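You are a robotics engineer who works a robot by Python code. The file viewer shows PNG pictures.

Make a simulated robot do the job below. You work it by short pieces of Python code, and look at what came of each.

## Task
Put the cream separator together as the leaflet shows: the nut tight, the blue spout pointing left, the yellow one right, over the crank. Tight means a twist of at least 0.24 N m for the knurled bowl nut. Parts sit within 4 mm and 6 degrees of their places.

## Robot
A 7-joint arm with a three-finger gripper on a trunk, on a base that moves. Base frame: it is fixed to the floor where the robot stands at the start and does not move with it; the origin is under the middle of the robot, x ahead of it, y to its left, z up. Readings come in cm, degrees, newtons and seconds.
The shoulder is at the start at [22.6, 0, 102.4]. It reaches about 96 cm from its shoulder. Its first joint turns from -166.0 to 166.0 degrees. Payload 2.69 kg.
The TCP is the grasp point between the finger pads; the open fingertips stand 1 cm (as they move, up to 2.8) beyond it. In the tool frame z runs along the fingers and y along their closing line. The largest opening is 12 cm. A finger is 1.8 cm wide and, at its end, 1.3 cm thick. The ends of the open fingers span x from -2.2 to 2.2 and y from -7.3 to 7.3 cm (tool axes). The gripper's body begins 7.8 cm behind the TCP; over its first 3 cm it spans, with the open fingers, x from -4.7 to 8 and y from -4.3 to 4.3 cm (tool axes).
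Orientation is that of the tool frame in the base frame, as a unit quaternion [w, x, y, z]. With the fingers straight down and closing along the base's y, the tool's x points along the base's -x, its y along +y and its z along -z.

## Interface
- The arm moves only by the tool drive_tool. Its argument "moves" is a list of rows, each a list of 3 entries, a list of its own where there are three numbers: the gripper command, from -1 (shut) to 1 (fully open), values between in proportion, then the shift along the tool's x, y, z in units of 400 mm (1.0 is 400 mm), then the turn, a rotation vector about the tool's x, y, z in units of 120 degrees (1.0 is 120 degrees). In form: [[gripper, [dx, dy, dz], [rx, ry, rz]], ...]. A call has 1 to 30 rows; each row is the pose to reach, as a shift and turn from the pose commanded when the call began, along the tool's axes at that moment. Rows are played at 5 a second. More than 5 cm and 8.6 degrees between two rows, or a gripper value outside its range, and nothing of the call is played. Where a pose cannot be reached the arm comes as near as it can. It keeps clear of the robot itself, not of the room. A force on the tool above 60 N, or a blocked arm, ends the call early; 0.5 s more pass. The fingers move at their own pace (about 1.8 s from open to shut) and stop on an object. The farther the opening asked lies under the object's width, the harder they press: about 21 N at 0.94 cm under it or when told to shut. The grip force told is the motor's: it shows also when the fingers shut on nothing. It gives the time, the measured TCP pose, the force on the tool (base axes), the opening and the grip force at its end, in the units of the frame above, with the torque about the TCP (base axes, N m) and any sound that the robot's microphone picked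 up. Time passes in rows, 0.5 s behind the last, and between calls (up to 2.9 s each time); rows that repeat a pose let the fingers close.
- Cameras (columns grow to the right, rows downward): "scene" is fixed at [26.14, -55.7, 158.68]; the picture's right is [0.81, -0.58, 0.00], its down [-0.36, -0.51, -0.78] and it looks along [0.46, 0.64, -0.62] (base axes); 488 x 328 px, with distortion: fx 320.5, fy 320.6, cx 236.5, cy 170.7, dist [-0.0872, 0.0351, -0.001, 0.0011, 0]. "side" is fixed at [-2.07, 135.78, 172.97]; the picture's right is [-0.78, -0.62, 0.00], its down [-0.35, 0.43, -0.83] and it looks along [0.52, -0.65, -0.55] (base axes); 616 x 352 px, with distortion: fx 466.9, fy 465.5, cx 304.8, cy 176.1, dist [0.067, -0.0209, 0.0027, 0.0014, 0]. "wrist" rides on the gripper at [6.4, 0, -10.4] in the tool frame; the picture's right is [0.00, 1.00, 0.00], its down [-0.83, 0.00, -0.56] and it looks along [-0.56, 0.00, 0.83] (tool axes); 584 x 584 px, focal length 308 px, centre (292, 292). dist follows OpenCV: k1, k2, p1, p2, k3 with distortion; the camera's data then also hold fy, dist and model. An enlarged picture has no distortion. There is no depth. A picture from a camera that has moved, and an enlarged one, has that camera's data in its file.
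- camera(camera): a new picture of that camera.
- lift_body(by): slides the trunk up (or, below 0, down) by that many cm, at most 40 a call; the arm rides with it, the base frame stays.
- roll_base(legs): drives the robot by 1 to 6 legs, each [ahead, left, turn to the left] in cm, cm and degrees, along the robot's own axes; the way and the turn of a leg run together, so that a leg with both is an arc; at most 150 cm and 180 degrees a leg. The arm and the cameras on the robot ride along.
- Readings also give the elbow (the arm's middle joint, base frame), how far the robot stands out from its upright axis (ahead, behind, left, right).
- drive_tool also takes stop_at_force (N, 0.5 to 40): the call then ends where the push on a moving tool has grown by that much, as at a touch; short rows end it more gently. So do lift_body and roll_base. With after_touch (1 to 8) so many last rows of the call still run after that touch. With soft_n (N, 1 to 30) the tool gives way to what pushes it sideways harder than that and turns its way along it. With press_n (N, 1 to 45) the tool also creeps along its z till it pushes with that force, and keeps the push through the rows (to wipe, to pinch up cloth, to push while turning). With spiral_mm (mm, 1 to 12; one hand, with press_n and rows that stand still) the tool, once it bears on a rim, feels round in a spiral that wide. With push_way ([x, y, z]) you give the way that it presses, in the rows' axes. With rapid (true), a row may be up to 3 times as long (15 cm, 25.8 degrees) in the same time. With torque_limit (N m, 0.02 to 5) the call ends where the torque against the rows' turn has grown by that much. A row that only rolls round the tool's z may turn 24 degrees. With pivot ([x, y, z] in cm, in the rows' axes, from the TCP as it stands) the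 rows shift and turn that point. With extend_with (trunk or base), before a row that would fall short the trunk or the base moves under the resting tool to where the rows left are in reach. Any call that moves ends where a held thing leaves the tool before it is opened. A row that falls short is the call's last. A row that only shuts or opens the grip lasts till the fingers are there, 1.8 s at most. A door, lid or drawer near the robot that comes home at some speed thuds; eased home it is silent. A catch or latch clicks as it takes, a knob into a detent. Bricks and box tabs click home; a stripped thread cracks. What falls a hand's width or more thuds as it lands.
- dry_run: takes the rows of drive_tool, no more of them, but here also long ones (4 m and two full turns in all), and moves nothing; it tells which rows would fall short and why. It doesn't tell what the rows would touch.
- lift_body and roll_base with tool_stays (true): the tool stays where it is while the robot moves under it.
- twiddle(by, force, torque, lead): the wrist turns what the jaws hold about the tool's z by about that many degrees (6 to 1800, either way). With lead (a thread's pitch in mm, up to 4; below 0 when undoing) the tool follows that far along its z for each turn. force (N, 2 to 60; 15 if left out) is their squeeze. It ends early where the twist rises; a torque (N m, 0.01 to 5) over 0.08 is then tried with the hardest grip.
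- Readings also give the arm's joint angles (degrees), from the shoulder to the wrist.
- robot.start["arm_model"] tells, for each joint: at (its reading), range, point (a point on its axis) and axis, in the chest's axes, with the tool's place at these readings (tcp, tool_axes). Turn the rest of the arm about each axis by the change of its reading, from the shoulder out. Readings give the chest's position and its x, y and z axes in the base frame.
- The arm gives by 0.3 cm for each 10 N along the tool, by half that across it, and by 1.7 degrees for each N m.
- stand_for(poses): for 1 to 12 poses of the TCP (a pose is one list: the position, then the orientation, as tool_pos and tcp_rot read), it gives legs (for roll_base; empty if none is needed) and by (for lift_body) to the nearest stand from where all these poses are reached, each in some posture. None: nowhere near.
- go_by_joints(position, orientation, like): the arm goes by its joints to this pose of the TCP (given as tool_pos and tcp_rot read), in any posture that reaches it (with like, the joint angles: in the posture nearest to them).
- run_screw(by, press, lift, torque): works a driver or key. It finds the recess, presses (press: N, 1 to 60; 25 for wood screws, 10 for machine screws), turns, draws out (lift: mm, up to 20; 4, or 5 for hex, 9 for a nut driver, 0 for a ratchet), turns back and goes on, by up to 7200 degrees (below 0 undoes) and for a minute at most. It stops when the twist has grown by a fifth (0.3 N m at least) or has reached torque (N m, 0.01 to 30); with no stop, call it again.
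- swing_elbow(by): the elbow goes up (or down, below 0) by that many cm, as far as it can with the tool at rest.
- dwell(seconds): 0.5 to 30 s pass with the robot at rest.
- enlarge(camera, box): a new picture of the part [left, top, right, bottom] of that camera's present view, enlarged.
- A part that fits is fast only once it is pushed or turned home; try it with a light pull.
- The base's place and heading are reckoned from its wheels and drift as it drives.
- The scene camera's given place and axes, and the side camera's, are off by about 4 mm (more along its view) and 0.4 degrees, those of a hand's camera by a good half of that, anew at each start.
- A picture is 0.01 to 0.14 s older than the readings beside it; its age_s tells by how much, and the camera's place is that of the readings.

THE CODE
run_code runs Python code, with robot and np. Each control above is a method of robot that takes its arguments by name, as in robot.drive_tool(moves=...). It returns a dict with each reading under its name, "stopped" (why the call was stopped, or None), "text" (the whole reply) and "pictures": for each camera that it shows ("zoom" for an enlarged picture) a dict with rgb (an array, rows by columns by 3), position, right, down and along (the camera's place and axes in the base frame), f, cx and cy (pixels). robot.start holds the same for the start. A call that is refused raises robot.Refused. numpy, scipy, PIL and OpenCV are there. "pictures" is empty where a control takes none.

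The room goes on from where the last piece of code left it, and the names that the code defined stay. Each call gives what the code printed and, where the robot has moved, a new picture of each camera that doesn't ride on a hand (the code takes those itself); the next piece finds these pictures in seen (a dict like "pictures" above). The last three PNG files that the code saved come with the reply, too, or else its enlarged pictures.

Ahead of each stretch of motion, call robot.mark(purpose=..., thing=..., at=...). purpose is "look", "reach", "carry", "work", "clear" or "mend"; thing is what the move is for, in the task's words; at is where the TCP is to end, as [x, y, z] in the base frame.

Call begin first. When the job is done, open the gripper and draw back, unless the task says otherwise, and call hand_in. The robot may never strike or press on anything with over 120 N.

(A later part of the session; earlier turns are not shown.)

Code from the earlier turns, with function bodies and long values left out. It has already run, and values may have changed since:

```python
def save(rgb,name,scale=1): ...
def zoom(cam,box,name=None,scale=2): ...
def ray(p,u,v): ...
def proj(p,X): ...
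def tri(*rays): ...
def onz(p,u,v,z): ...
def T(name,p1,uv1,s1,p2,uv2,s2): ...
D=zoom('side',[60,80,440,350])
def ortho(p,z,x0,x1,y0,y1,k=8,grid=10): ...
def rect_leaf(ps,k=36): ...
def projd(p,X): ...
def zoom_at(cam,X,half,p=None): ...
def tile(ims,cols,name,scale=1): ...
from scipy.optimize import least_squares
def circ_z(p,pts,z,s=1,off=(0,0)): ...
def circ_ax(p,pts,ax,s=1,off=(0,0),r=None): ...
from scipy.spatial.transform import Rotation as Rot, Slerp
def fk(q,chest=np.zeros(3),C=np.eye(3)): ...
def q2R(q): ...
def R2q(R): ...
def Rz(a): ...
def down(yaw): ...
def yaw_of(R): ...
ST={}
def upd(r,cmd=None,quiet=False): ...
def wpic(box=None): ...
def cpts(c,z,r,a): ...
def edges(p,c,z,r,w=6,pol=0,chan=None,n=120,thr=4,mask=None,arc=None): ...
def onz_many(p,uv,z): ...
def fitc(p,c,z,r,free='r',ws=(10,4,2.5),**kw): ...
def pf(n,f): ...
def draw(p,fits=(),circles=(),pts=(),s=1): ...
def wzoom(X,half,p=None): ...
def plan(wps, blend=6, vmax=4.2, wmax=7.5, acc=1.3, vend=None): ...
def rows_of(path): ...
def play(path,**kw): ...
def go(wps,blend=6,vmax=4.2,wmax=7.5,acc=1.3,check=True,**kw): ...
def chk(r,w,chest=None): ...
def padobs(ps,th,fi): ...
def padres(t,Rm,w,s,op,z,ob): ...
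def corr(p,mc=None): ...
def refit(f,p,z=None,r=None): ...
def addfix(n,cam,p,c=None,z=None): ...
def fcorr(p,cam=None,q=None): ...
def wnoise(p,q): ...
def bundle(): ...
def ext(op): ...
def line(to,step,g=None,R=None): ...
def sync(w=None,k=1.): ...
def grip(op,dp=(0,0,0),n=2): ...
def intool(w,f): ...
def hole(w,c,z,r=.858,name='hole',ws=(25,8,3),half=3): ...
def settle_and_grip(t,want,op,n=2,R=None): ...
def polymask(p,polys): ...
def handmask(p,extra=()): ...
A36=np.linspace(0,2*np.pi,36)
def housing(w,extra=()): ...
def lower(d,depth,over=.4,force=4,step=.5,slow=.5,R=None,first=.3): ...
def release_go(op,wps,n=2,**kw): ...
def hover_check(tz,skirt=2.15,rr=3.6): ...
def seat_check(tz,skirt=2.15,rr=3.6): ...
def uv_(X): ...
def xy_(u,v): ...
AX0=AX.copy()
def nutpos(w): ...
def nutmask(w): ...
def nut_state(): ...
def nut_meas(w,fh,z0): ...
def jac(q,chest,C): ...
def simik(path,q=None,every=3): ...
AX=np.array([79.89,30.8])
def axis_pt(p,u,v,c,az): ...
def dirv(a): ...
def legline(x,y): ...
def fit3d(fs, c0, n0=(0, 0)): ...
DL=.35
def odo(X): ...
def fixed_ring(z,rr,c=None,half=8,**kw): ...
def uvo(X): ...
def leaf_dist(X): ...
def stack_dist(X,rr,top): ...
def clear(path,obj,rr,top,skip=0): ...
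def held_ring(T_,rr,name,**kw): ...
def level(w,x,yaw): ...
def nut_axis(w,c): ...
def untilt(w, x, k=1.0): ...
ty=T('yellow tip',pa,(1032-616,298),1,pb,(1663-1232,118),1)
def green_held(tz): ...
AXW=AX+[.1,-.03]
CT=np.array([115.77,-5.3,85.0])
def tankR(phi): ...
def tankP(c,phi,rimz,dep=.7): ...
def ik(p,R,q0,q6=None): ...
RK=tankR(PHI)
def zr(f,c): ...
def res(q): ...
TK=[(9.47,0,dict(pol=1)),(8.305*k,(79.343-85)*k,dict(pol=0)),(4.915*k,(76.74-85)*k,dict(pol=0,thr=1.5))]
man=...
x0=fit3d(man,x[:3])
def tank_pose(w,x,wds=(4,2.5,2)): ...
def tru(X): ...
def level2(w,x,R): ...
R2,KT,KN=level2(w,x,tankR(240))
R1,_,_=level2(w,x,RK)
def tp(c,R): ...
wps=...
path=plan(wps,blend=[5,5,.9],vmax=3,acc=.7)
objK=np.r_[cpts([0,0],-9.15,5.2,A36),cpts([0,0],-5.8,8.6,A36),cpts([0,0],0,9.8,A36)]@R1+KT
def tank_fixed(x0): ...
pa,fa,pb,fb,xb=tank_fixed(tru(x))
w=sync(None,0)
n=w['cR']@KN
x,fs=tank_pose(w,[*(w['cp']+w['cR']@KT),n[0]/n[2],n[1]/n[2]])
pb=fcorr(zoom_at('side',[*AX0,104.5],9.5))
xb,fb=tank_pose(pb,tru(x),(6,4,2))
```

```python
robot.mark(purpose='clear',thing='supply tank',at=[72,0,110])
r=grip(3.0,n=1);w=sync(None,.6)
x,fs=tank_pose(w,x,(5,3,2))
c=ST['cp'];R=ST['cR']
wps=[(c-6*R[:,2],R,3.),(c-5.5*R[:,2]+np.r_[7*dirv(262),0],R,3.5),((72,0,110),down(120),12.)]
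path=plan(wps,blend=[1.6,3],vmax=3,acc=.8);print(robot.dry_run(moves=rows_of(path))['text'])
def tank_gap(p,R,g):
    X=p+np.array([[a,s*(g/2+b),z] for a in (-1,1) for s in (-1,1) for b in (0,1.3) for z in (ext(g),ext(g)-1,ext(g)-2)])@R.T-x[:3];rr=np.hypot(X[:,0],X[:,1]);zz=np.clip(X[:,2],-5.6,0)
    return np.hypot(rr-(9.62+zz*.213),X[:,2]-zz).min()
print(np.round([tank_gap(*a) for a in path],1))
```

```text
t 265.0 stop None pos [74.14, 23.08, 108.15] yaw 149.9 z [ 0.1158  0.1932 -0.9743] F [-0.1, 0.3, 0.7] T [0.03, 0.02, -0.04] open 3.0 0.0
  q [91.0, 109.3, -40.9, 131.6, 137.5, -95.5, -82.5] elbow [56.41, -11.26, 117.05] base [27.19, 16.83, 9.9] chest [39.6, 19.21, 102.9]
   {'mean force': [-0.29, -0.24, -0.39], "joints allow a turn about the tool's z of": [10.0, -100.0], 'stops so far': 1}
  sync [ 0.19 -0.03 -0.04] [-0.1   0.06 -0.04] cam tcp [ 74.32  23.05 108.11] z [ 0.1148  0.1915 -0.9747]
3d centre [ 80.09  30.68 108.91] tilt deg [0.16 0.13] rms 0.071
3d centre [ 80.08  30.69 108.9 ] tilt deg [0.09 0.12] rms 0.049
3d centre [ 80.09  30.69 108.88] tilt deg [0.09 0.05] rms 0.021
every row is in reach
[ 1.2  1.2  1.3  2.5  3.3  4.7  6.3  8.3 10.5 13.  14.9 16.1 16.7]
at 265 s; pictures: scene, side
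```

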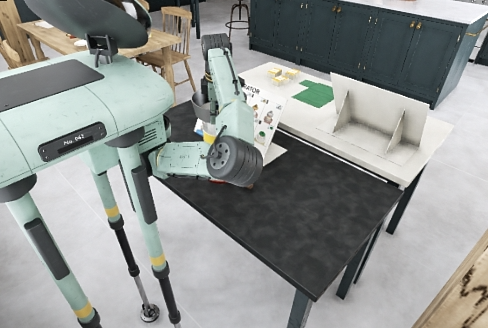

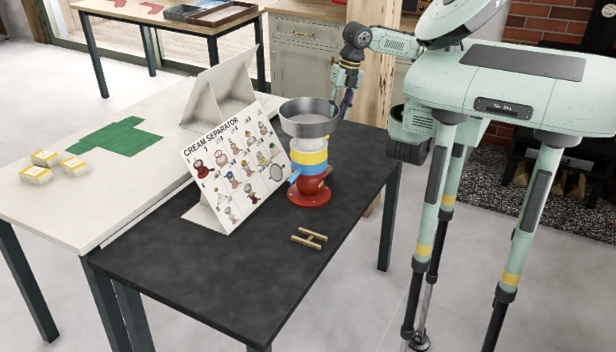

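```python
robot.mark(purpose='clear',thing='supply tank',at=[85,-2,104])
wps=[(c-5.6*R[:,2],R,3.),(c-5.4*R[:,2]+np.r_[7*dirv(280),0],R,3.5),((85,-2,104),down(150),12.)]
path=plan(wps,blend=[1.5,3],vmax=3,acc=.8);gaps=np.round([tank_gap(*a) for a in path],1);print(gaps);assert gaps.min()>.9
r=go(wps,blend=[1.5,3],vmax=3,acc=.8)
pb=fcorr(zoom_at('side',[*AX0,104.5],9.5));xb,fb=tank_pose(pb,tru(x),(6,4,2))
pa=fcorr(zoom_at('scene',[*AX0,106],10));xa,fa=tank_pose(pa,tru(x),(6,4,2))
xt=fit3d([fb[0]['f'],fa[0]['f']],xb[:3]);print('tank rel axis',(xt[:2]-AX0).round(2))
Fa=fcorr(zoom_at('scene',[*AX0,94],21));Fb=fcorr(zoom_at('side',[*AX0,94],21))
save(Fa['rgb'],'a.png',2.5);save(Fb['rgb'],'b.png',2.5)
S1=zoom('scene',[90,50,460,310]);D1=zoom('side',[60,80,440,350]);tile([D['rgb'],D1['rgb']],2,'c.png',1.4)
```

```text
[ 1.2  1.2  1.3  2.3  2.8  3.6  4.9  6.7  8.6 10.7 12.9 15.1 16.7 17.8
 18.2]
t 268.4 stop None pos [84.99, -1.8, 103.98] yaw 150.1 z [-1.9e-03  5.0e-04 -1.0e+00] F [-0.3, -0.2, 0.1] T [0.03, 0.01, 0.01] open 11.97 0.1
  q [100.2, 109.8, -66.3, 105.7, 116.5, -105.9, -126.8] elbow [52.59, -12.46, 116.39] base [27.19, 16.83, 9.9] chest [39.6, 19.21, 102.85]
   {"joints allow a turn about the tool's z of": [10.0, -50.0], 'stops so far': 1}
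3d centre [ 81.1   30.34 108.84] tilt deg [ 0.04 -0.05] rms 0.022
3d centre [ 81.1   30.34 108.84] tilt deg [ 0.03 -0.05] rms 0.021
3d centre [ 81.1   30.34 108.84] tilt deg [ 0.04 -0.04] rms 0.014
3d centre [ 80.24  29.06 109.7 ] tilt deg [ 0.13 -0.29] rms 0.090
3d centre [ 80.25  29.07 109.69] tilt deg [ 0.1  -0.29] rms 0.090
3d centre [ 80.24  29.04 109.69] tilt deg [ 0.11 -0.35] rms 0.042
3d centre [ 80.99  30.51 108.95] tilt deg [-0.12 -0.23] rms 0.110
tank rel axis [ 0.16 -0.05]
at 268 s; pictures: scene, side, a.png, b.png, c.png
```

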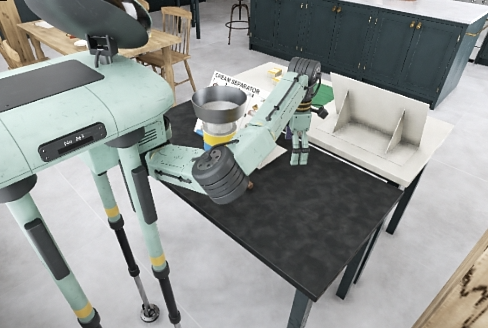

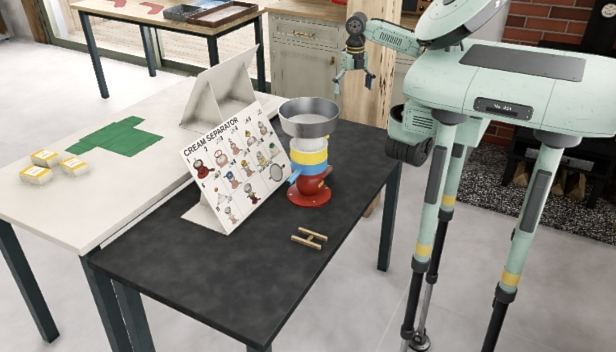

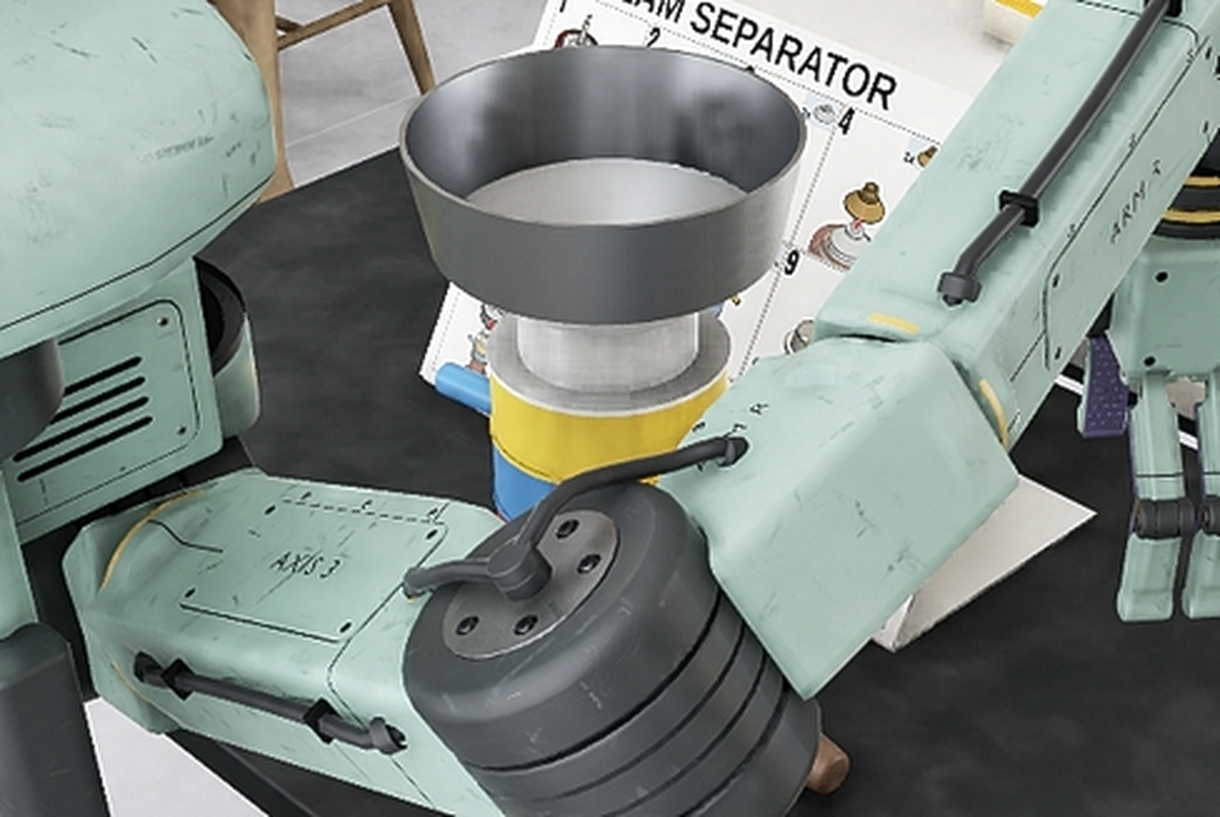

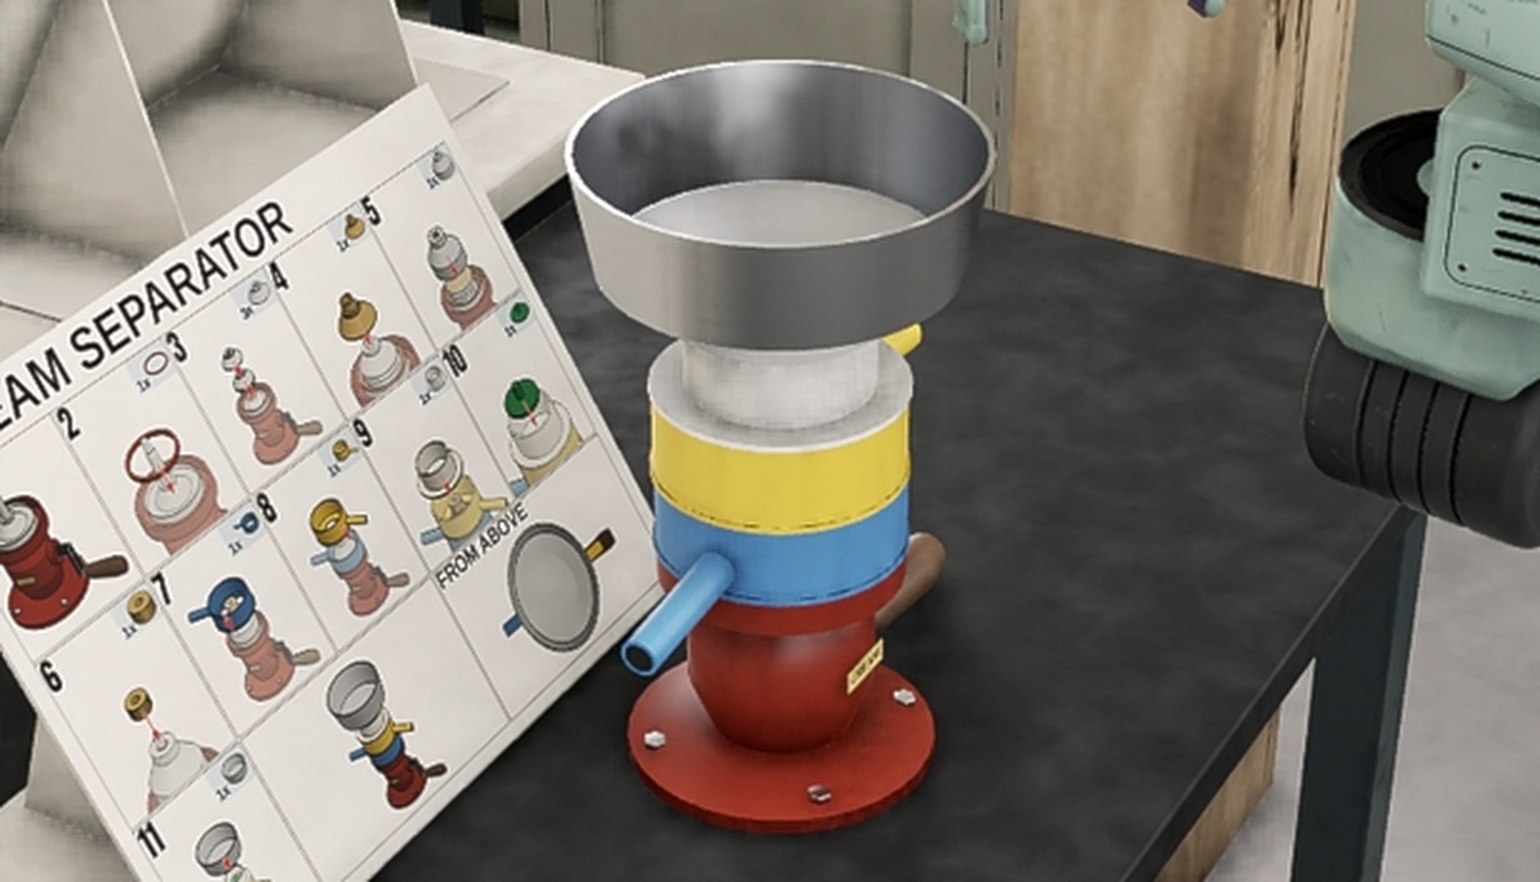

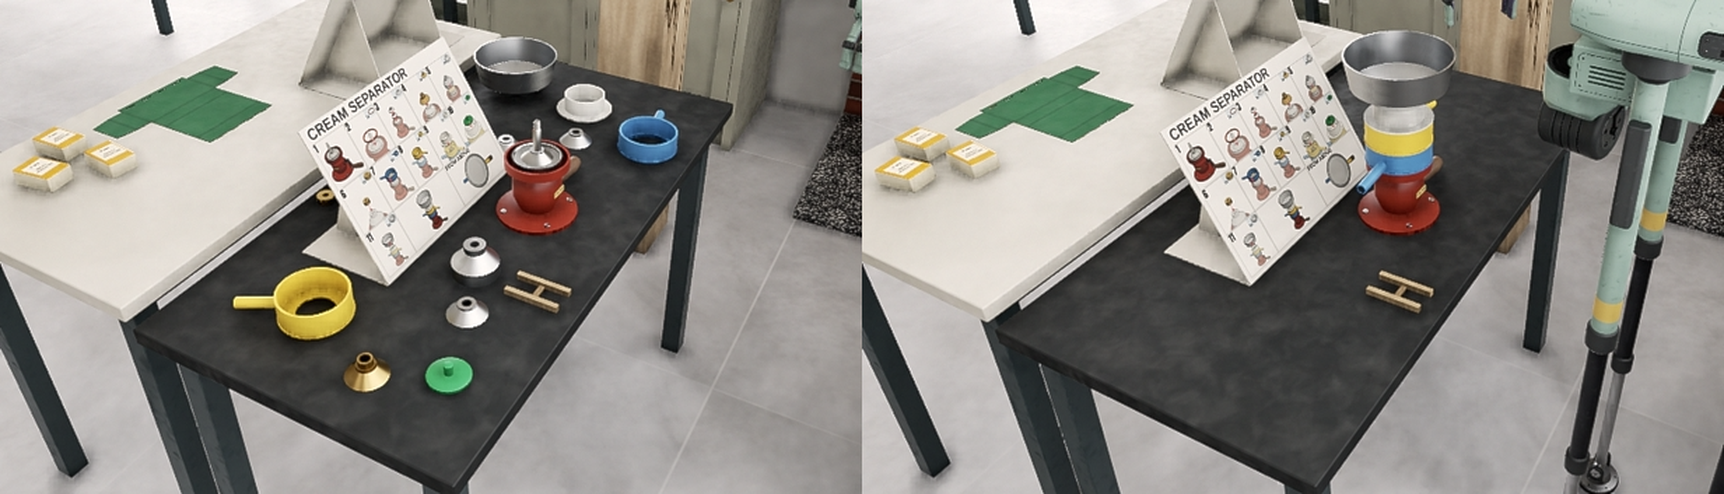

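```python
X=T('tank rim centre',Fa,((399+807)/2,(44+227)/2),2.5,Fb,((565+997)/2,(59+248)/2),2.5)
E1=np.array([(399,140),(807,133),(600,44),(603,227)])/2.5;E2=np.array([(565,155),(997,153),(780,59),(780,248)])/2.5
s=least_squares(lambda q:np.concatenate([np.linalg.norm(onz_many(p_,E,q[2])[:,:2]-q[:2],axis=1)-q[3] for p_,E in ((Fa,E1),(Fb,E2))]),[*AX0,108.9,9.8]);print('tank',s.x.round(2),'rel axis',(s.x[:2]-AX0).round(2),s.fun.round(2))
tb=onz(Fb,639/2.5,657/2.5,92.24-2.99);print('blue az',np.degrees(np.arctan2(*(tb[:2]-AX0)[::-1])),np.linalg.norm(tb[:2]-AX0))
print('yellow tip was at px',proj(Fb,ty)*2.5)
```

```text
tank rim centre [ 80.94  30.45 108.65] [0.04 0.04]
tank [ 80.97  30.45 108.94   9.79] rel axis [ 0.14 -0.11] [-0.04 -0.05 -0.01 -0.    0.01  0.    0.05  0.04]
blue az 99.8717892740808 13.620237239828608
yellow tip was at px [[907.61827866 329.15833163]]
at 268 s; pictures: none, as the robot has not moved
```

Request:
hand_in()

```text
Handed in.
```

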